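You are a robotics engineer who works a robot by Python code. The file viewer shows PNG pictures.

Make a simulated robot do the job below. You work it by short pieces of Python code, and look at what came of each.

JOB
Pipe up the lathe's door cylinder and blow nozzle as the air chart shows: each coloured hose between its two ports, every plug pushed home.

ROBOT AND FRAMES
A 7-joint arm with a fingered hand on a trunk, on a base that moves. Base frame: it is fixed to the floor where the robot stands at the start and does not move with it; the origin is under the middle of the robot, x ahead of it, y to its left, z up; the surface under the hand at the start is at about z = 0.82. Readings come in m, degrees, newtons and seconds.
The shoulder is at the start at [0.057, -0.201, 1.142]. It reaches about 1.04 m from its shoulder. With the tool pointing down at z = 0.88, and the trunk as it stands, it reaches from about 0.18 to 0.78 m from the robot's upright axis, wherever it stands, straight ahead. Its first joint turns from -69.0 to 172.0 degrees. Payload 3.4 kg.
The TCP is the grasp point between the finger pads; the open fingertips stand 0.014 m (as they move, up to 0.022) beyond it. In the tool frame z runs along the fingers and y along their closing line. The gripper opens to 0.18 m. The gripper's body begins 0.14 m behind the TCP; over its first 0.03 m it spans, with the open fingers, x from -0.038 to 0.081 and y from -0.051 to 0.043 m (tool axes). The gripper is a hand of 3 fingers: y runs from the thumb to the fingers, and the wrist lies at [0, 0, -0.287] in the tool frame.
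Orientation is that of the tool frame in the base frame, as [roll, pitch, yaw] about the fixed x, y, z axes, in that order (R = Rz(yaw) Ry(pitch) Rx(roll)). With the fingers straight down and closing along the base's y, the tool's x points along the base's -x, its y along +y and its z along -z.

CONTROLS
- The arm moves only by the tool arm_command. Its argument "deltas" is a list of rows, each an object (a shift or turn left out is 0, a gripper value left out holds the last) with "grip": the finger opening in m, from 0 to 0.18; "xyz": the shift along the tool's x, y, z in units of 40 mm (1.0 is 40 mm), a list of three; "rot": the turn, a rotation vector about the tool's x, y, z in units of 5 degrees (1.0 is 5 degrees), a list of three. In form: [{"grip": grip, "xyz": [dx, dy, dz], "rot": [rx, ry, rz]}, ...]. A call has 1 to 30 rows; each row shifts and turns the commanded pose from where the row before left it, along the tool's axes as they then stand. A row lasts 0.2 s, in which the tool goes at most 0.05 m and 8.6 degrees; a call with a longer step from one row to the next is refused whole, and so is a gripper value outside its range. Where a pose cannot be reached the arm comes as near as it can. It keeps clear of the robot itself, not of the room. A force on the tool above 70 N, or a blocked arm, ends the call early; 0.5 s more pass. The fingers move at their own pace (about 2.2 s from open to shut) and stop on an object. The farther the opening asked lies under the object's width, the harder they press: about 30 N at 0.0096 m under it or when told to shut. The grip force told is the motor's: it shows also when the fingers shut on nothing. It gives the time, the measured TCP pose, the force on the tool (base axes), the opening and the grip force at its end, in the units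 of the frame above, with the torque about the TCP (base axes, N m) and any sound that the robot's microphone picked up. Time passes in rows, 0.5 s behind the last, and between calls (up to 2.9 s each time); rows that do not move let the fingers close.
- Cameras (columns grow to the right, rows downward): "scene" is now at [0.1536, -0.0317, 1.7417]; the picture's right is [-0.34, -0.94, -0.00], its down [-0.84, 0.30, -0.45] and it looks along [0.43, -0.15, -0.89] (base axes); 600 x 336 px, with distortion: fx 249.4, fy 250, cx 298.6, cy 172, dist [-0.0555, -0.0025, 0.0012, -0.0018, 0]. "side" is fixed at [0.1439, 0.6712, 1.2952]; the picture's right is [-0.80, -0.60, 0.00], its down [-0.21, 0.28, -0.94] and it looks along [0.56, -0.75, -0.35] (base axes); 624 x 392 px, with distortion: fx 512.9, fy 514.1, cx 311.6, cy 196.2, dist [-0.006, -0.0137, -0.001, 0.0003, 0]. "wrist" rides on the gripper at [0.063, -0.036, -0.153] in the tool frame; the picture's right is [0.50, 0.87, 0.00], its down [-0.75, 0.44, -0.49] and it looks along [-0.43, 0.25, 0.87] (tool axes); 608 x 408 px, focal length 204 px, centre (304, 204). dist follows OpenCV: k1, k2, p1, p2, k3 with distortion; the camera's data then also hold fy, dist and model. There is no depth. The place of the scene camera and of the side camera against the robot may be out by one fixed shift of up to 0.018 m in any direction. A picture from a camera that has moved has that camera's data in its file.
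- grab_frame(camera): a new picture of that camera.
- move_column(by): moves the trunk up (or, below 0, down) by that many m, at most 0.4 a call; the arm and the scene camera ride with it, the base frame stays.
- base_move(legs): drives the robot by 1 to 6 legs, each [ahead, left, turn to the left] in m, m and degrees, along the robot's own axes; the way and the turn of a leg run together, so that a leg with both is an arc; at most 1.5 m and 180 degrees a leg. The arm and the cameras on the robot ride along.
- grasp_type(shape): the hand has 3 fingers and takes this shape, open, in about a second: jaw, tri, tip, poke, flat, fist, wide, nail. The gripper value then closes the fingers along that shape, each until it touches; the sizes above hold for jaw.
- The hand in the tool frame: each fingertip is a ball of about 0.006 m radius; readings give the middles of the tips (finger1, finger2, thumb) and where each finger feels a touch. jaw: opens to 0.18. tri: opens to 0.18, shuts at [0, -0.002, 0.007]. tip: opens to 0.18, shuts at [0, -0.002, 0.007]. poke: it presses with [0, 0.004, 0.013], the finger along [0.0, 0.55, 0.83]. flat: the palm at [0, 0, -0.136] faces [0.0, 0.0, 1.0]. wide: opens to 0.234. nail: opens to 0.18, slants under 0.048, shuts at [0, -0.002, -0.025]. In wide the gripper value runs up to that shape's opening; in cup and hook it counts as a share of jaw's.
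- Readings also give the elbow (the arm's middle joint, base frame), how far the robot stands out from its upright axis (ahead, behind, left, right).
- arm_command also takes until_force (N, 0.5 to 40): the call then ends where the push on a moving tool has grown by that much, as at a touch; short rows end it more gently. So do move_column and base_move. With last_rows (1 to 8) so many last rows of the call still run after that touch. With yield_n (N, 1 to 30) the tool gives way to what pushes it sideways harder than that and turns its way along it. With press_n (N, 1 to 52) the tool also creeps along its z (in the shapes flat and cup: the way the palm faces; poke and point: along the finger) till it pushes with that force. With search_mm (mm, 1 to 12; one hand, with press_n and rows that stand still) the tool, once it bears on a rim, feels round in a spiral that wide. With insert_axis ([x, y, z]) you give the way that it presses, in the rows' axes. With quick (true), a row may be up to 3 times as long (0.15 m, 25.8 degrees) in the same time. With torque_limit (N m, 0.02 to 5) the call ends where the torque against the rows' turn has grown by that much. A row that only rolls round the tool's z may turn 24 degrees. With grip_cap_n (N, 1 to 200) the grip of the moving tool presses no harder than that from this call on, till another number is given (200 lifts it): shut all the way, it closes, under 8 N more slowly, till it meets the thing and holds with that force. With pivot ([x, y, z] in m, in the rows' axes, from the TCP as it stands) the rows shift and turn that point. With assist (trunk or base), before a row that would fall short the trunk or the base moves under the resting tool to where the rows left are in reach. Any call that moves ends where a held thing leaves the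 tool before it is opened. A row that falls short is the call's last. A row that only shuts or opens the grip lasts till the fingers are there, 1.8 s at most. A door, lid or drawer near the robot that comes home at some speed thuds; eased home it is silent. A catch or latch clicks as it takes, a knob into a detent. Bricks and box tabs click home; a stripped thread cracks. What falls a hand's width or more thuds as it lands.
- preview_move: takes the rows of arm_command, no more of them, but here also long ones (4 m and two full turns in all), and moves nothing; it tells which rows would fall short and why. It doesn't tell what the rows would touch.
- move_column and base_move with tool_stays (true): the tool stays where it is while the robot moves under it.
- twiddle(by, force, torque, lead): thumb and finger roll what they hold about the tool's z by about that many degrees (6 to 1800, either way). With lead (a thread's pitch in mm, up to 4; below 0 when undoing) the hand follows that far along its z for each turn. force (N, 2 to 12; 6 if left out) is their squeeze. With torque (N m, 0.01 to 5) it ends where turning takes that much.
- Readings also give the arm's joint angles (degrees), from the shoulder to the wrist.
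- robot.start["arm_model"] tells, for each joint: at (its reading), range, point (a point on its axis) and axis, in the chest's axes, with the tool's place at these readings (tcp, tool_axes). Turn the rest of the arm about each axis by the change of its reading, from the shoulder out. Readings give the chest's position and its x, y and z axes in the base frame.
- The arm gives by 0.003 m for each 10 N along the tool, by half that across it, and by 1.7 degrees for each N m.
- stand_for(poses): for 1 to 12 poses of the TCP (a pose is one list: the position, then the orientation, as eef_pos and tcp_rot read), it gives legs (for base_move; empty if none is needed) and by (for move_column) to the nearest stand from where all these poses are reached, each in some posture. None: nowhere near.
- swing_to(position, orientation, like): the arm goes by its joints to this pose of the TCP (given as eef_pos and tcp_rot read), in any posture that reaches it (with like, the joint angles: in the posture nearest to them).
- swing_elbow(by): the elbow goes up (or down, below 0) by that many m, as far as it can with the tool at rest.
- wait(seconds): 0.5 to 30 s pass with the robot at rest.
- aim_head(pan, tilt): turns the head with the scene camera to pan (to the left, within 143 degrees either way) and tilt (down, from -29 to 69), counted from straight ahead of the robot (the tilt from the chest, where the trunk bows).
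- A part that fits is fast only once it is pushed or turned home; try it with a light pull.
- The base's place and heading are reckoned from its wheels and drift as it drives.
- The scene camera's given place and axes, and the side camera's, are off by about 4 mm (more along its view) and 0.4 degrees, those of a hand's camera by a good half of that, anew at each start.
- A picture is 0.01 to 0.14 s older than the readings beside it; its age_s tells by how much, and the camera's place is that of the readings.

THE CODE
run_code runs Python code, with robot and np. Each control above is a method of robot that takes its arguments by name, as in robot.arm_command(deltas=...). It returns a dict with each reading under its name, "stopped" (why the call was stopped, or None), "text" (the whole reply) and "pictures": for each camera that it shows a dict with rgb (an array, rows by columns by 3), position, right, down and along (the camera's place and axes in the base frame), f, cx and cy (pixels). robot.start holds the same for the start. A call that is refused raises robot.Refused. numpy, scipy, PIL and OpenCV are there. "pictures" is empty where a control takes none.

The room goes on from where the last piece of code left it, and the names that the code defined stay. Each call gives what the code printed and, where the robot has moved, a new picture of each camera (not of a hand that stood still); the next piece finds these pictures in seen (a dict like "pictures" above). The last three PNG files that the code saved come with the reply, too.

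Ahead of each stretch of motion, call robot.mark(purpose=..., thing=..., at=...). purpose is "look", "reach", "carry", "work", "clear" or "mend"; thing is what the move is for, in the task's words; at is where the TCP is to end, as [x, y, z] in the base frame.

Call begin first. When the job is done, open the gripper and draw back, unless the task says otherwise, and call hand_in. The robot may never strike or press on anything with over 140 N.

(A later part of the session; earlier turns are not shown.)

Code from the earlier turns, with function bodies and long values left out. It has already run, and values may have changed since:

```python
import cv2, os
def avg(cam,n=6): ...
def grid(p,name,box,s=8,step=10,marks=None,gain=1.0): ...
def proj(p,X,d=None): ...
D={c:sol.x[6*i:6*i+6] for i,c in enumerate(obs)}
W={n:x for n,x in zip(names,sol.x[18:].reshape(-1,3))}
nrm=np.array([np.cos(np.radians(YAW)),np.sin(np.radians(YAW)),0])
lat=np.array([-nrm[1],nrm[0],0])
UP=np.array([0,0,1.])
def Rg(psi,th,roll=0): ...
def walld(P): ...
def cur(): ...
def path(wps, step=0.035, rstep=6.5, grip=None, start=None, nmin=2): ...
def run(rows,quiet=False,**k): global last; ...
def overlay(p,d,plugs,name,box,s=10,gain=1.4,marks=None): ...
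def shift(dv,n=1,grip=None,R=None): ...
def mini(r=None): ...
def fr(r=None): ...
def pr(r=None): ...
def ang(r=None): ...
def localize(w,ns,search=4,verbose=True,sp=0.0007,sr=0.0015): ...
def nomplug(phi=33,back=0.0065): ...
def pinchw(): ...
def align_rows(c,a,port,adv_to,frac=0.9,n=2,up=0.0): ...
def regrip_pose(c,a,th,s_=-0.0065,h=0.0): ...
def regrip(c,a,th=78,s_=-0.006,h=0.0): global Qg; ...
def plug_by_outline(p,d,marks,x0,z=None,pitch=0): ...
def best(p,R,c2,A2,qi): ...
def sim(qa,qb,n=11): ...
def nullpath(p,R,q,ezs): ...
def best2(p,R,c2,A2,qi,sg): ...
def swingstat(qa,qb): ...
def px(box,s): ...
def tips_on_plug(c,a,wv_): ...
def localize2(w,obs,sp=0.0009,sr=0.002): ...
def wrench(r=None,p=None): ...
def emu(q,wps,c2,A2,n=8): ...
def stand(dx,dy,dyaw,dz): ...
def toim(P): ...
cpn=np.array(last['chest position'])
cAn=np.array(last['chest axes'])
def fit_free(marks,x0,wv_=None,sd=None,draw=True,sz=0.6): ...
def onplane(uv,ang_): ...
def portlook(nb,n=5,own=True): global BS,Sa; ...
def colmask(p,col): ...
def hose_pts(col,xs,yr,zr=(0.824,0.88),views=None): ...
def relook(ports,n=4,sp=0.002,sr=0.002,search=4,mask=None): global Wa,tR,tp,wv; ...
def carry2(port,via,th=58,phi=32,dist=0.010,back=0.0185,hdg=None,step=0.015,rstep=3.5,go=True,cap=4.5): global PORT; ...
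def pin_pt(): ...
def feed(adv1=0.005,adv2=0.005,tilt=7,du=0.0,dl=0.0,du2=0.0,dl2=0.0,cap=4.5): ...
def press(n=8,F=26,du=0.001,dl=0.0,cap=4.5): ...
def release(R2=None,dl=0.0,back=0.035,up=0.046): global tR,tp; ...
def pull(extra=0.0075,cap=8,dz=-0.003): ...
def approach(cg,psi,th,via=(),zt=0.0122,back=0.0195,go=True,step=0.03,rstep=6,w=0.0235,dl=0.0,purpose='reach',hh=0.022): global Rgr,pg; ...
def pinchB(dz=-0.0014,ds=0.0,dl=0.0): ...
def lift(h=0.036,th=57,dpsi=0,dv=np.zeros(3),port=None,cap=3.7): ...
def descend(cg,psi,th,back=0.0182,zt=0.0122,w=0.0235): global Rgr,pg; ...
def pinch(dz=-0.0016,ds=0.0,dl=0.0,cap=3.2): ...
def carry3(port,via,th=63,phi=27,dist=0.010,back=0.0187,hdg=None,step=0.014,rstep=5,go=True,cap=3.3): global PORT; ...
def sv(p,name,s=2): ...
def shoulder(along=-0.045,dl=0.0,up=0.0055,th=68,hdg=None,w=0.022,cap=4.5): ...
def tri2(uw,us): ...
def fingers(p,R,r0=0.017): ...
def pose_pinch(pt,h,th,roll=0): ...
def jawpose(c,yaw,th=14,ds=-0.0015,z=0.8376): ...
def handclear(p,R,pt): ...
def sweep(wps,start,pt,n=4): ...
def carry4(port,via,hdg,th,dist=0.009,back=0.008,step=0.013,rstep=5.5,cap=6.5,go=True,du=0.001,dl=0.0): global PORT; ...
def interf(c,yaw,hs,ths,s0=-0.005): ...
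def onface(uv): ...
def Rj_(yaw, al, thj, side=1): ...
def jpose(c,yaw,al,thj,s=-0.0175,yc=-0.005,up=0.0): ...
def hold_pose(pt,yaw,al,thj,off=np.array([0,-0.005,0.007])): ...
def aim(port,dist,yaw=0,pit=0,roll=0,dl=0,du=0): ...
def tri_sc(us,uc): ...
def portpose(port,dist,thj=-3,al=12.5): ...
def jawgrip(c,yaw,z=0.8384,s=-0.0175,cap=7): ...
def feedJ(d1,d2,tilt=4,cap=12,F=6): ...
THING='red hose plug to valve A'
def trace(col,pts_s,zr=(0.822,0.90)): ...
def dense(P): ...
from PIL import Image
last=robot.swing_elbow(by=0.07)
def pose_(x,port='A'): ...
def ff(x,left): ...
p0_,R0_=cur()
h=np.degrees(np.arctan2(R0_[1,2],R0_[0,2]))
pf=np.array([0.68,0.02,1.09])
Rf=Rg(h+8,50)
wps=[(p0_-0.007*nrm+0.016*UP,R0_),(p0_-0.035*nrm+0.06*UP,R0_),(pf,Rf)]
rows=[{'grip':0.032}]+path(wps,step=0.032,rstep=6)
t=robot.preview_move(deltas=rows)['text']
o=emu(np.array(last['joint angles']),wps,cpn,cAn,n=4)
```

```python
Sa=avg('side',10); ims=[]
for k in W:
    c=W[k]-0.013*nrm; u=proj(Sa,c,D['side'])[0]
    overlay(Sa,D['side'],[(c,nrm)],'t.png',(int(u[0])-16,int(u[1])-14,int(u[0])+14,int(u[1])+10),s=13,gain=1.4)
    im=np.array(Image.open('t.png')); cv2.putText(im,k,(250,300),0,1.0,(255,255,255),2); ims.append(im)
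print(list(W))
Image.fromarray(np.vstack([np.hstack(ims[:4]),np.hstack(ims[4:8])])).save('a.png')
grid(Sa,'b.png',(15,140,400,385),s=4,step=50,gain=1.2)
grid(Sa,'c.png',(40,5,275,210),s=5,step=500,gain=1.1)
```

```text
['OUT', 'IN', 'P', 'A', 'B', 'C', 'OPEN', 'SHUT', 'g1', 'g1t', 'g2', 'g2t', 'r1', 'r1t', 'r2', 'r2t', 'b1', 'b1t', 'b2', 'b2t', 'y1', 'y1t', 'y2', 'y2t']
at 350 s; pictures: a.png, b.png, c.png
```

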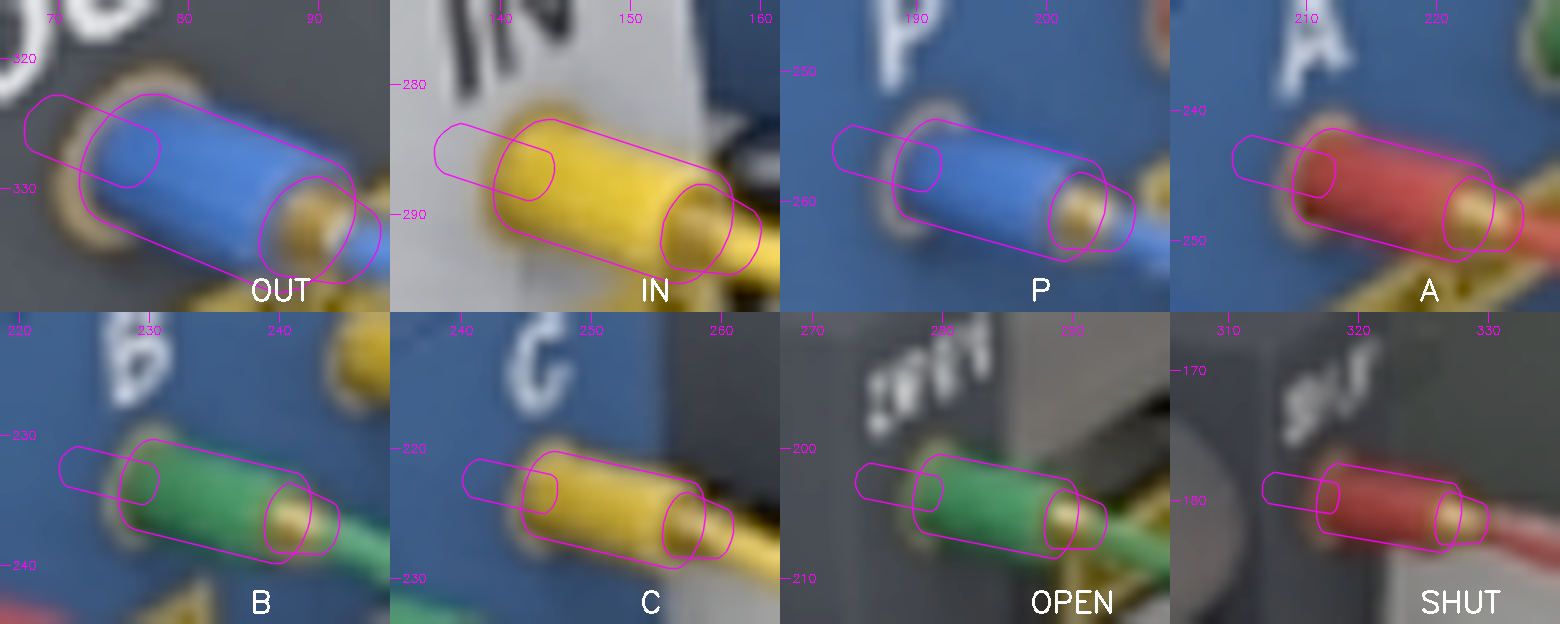

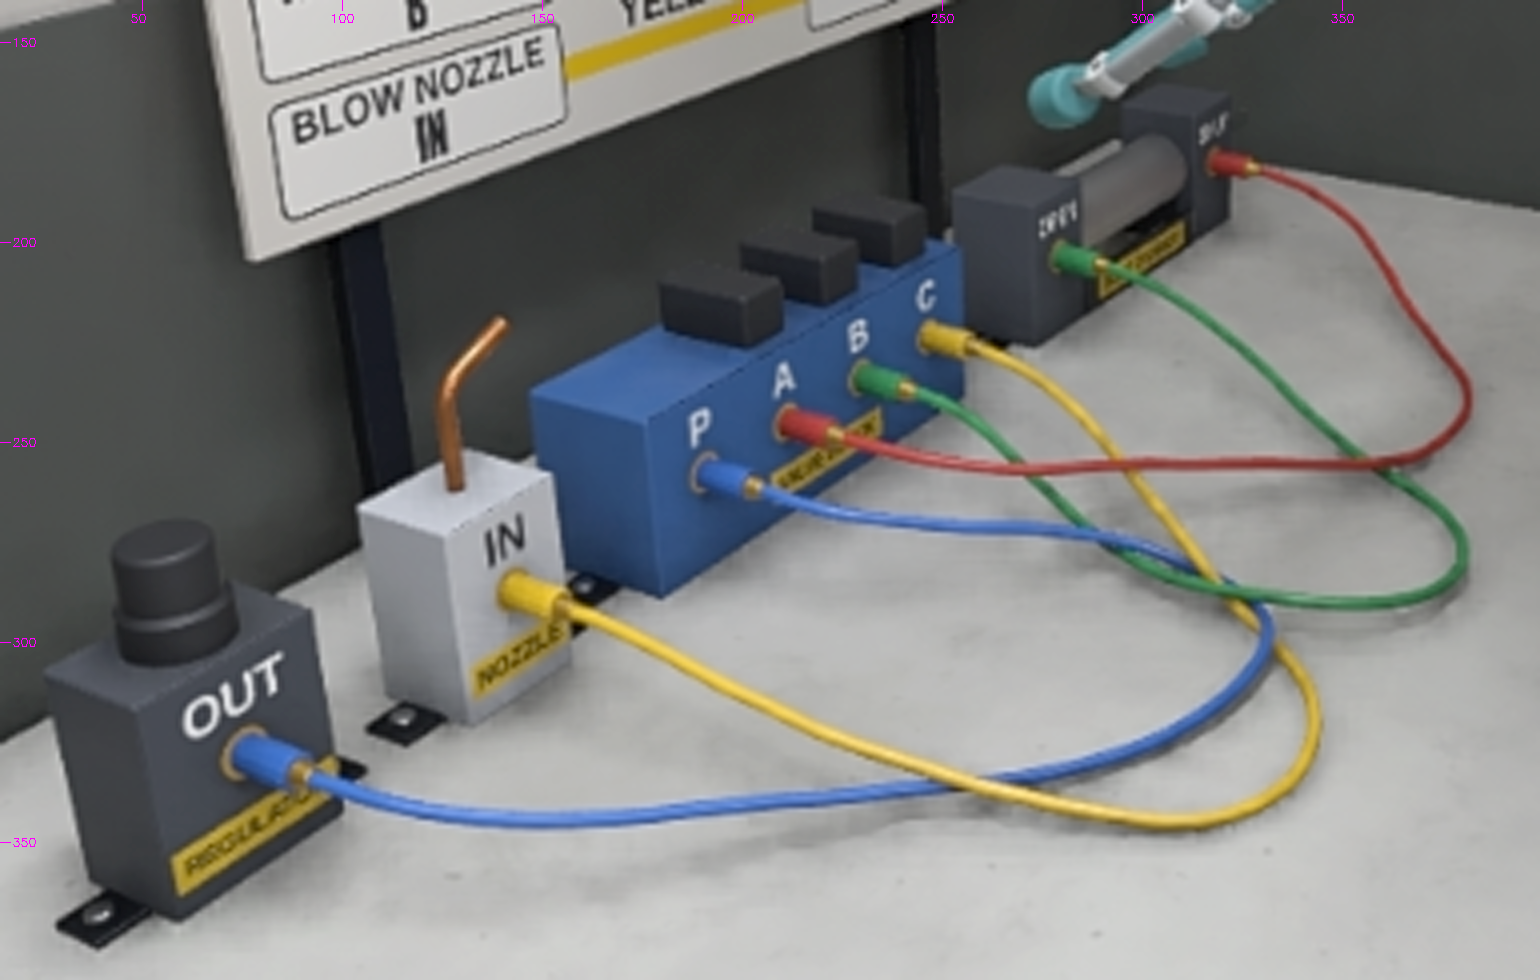

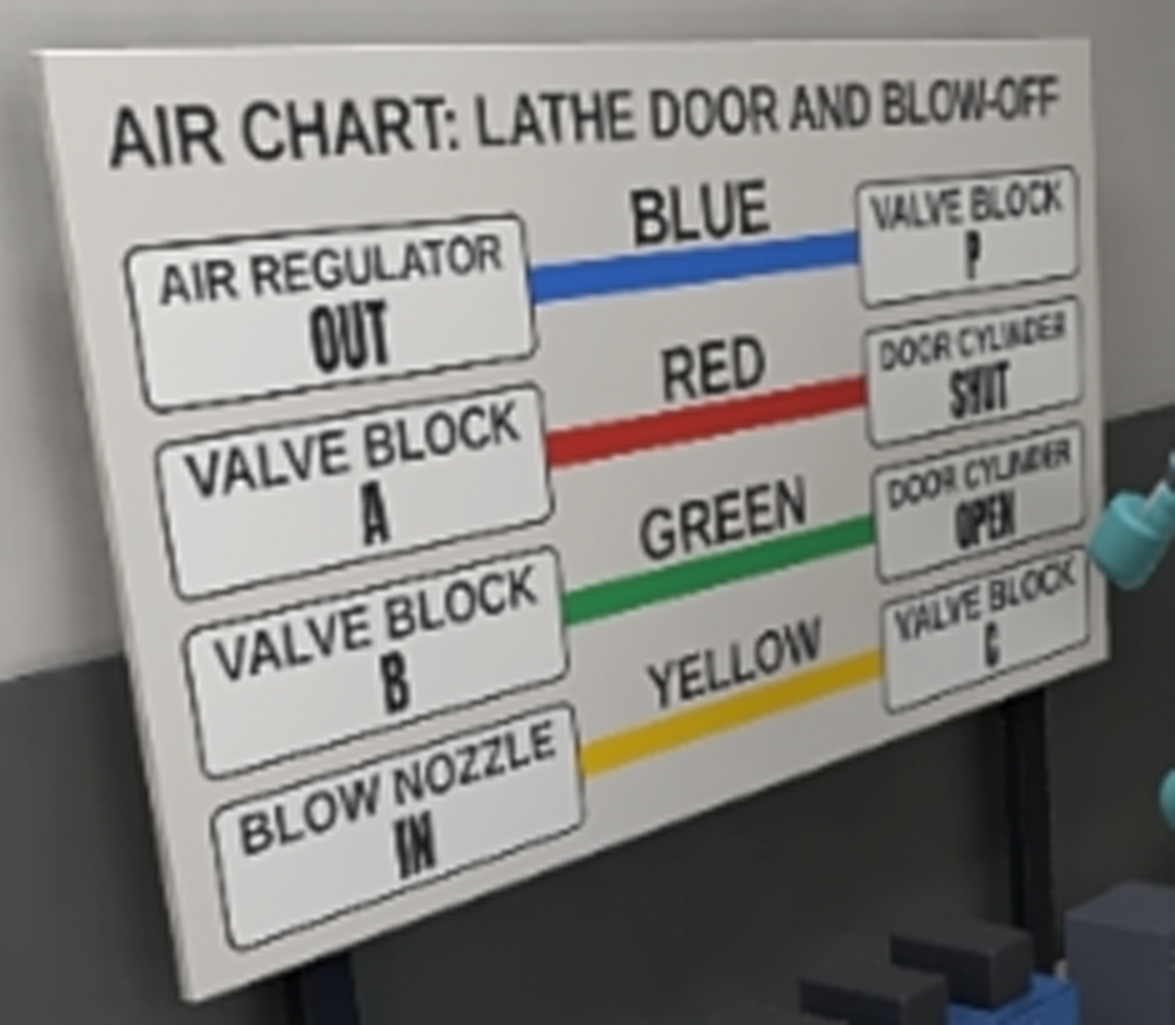

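Request:
hand_in()

```text
Handed in.
```

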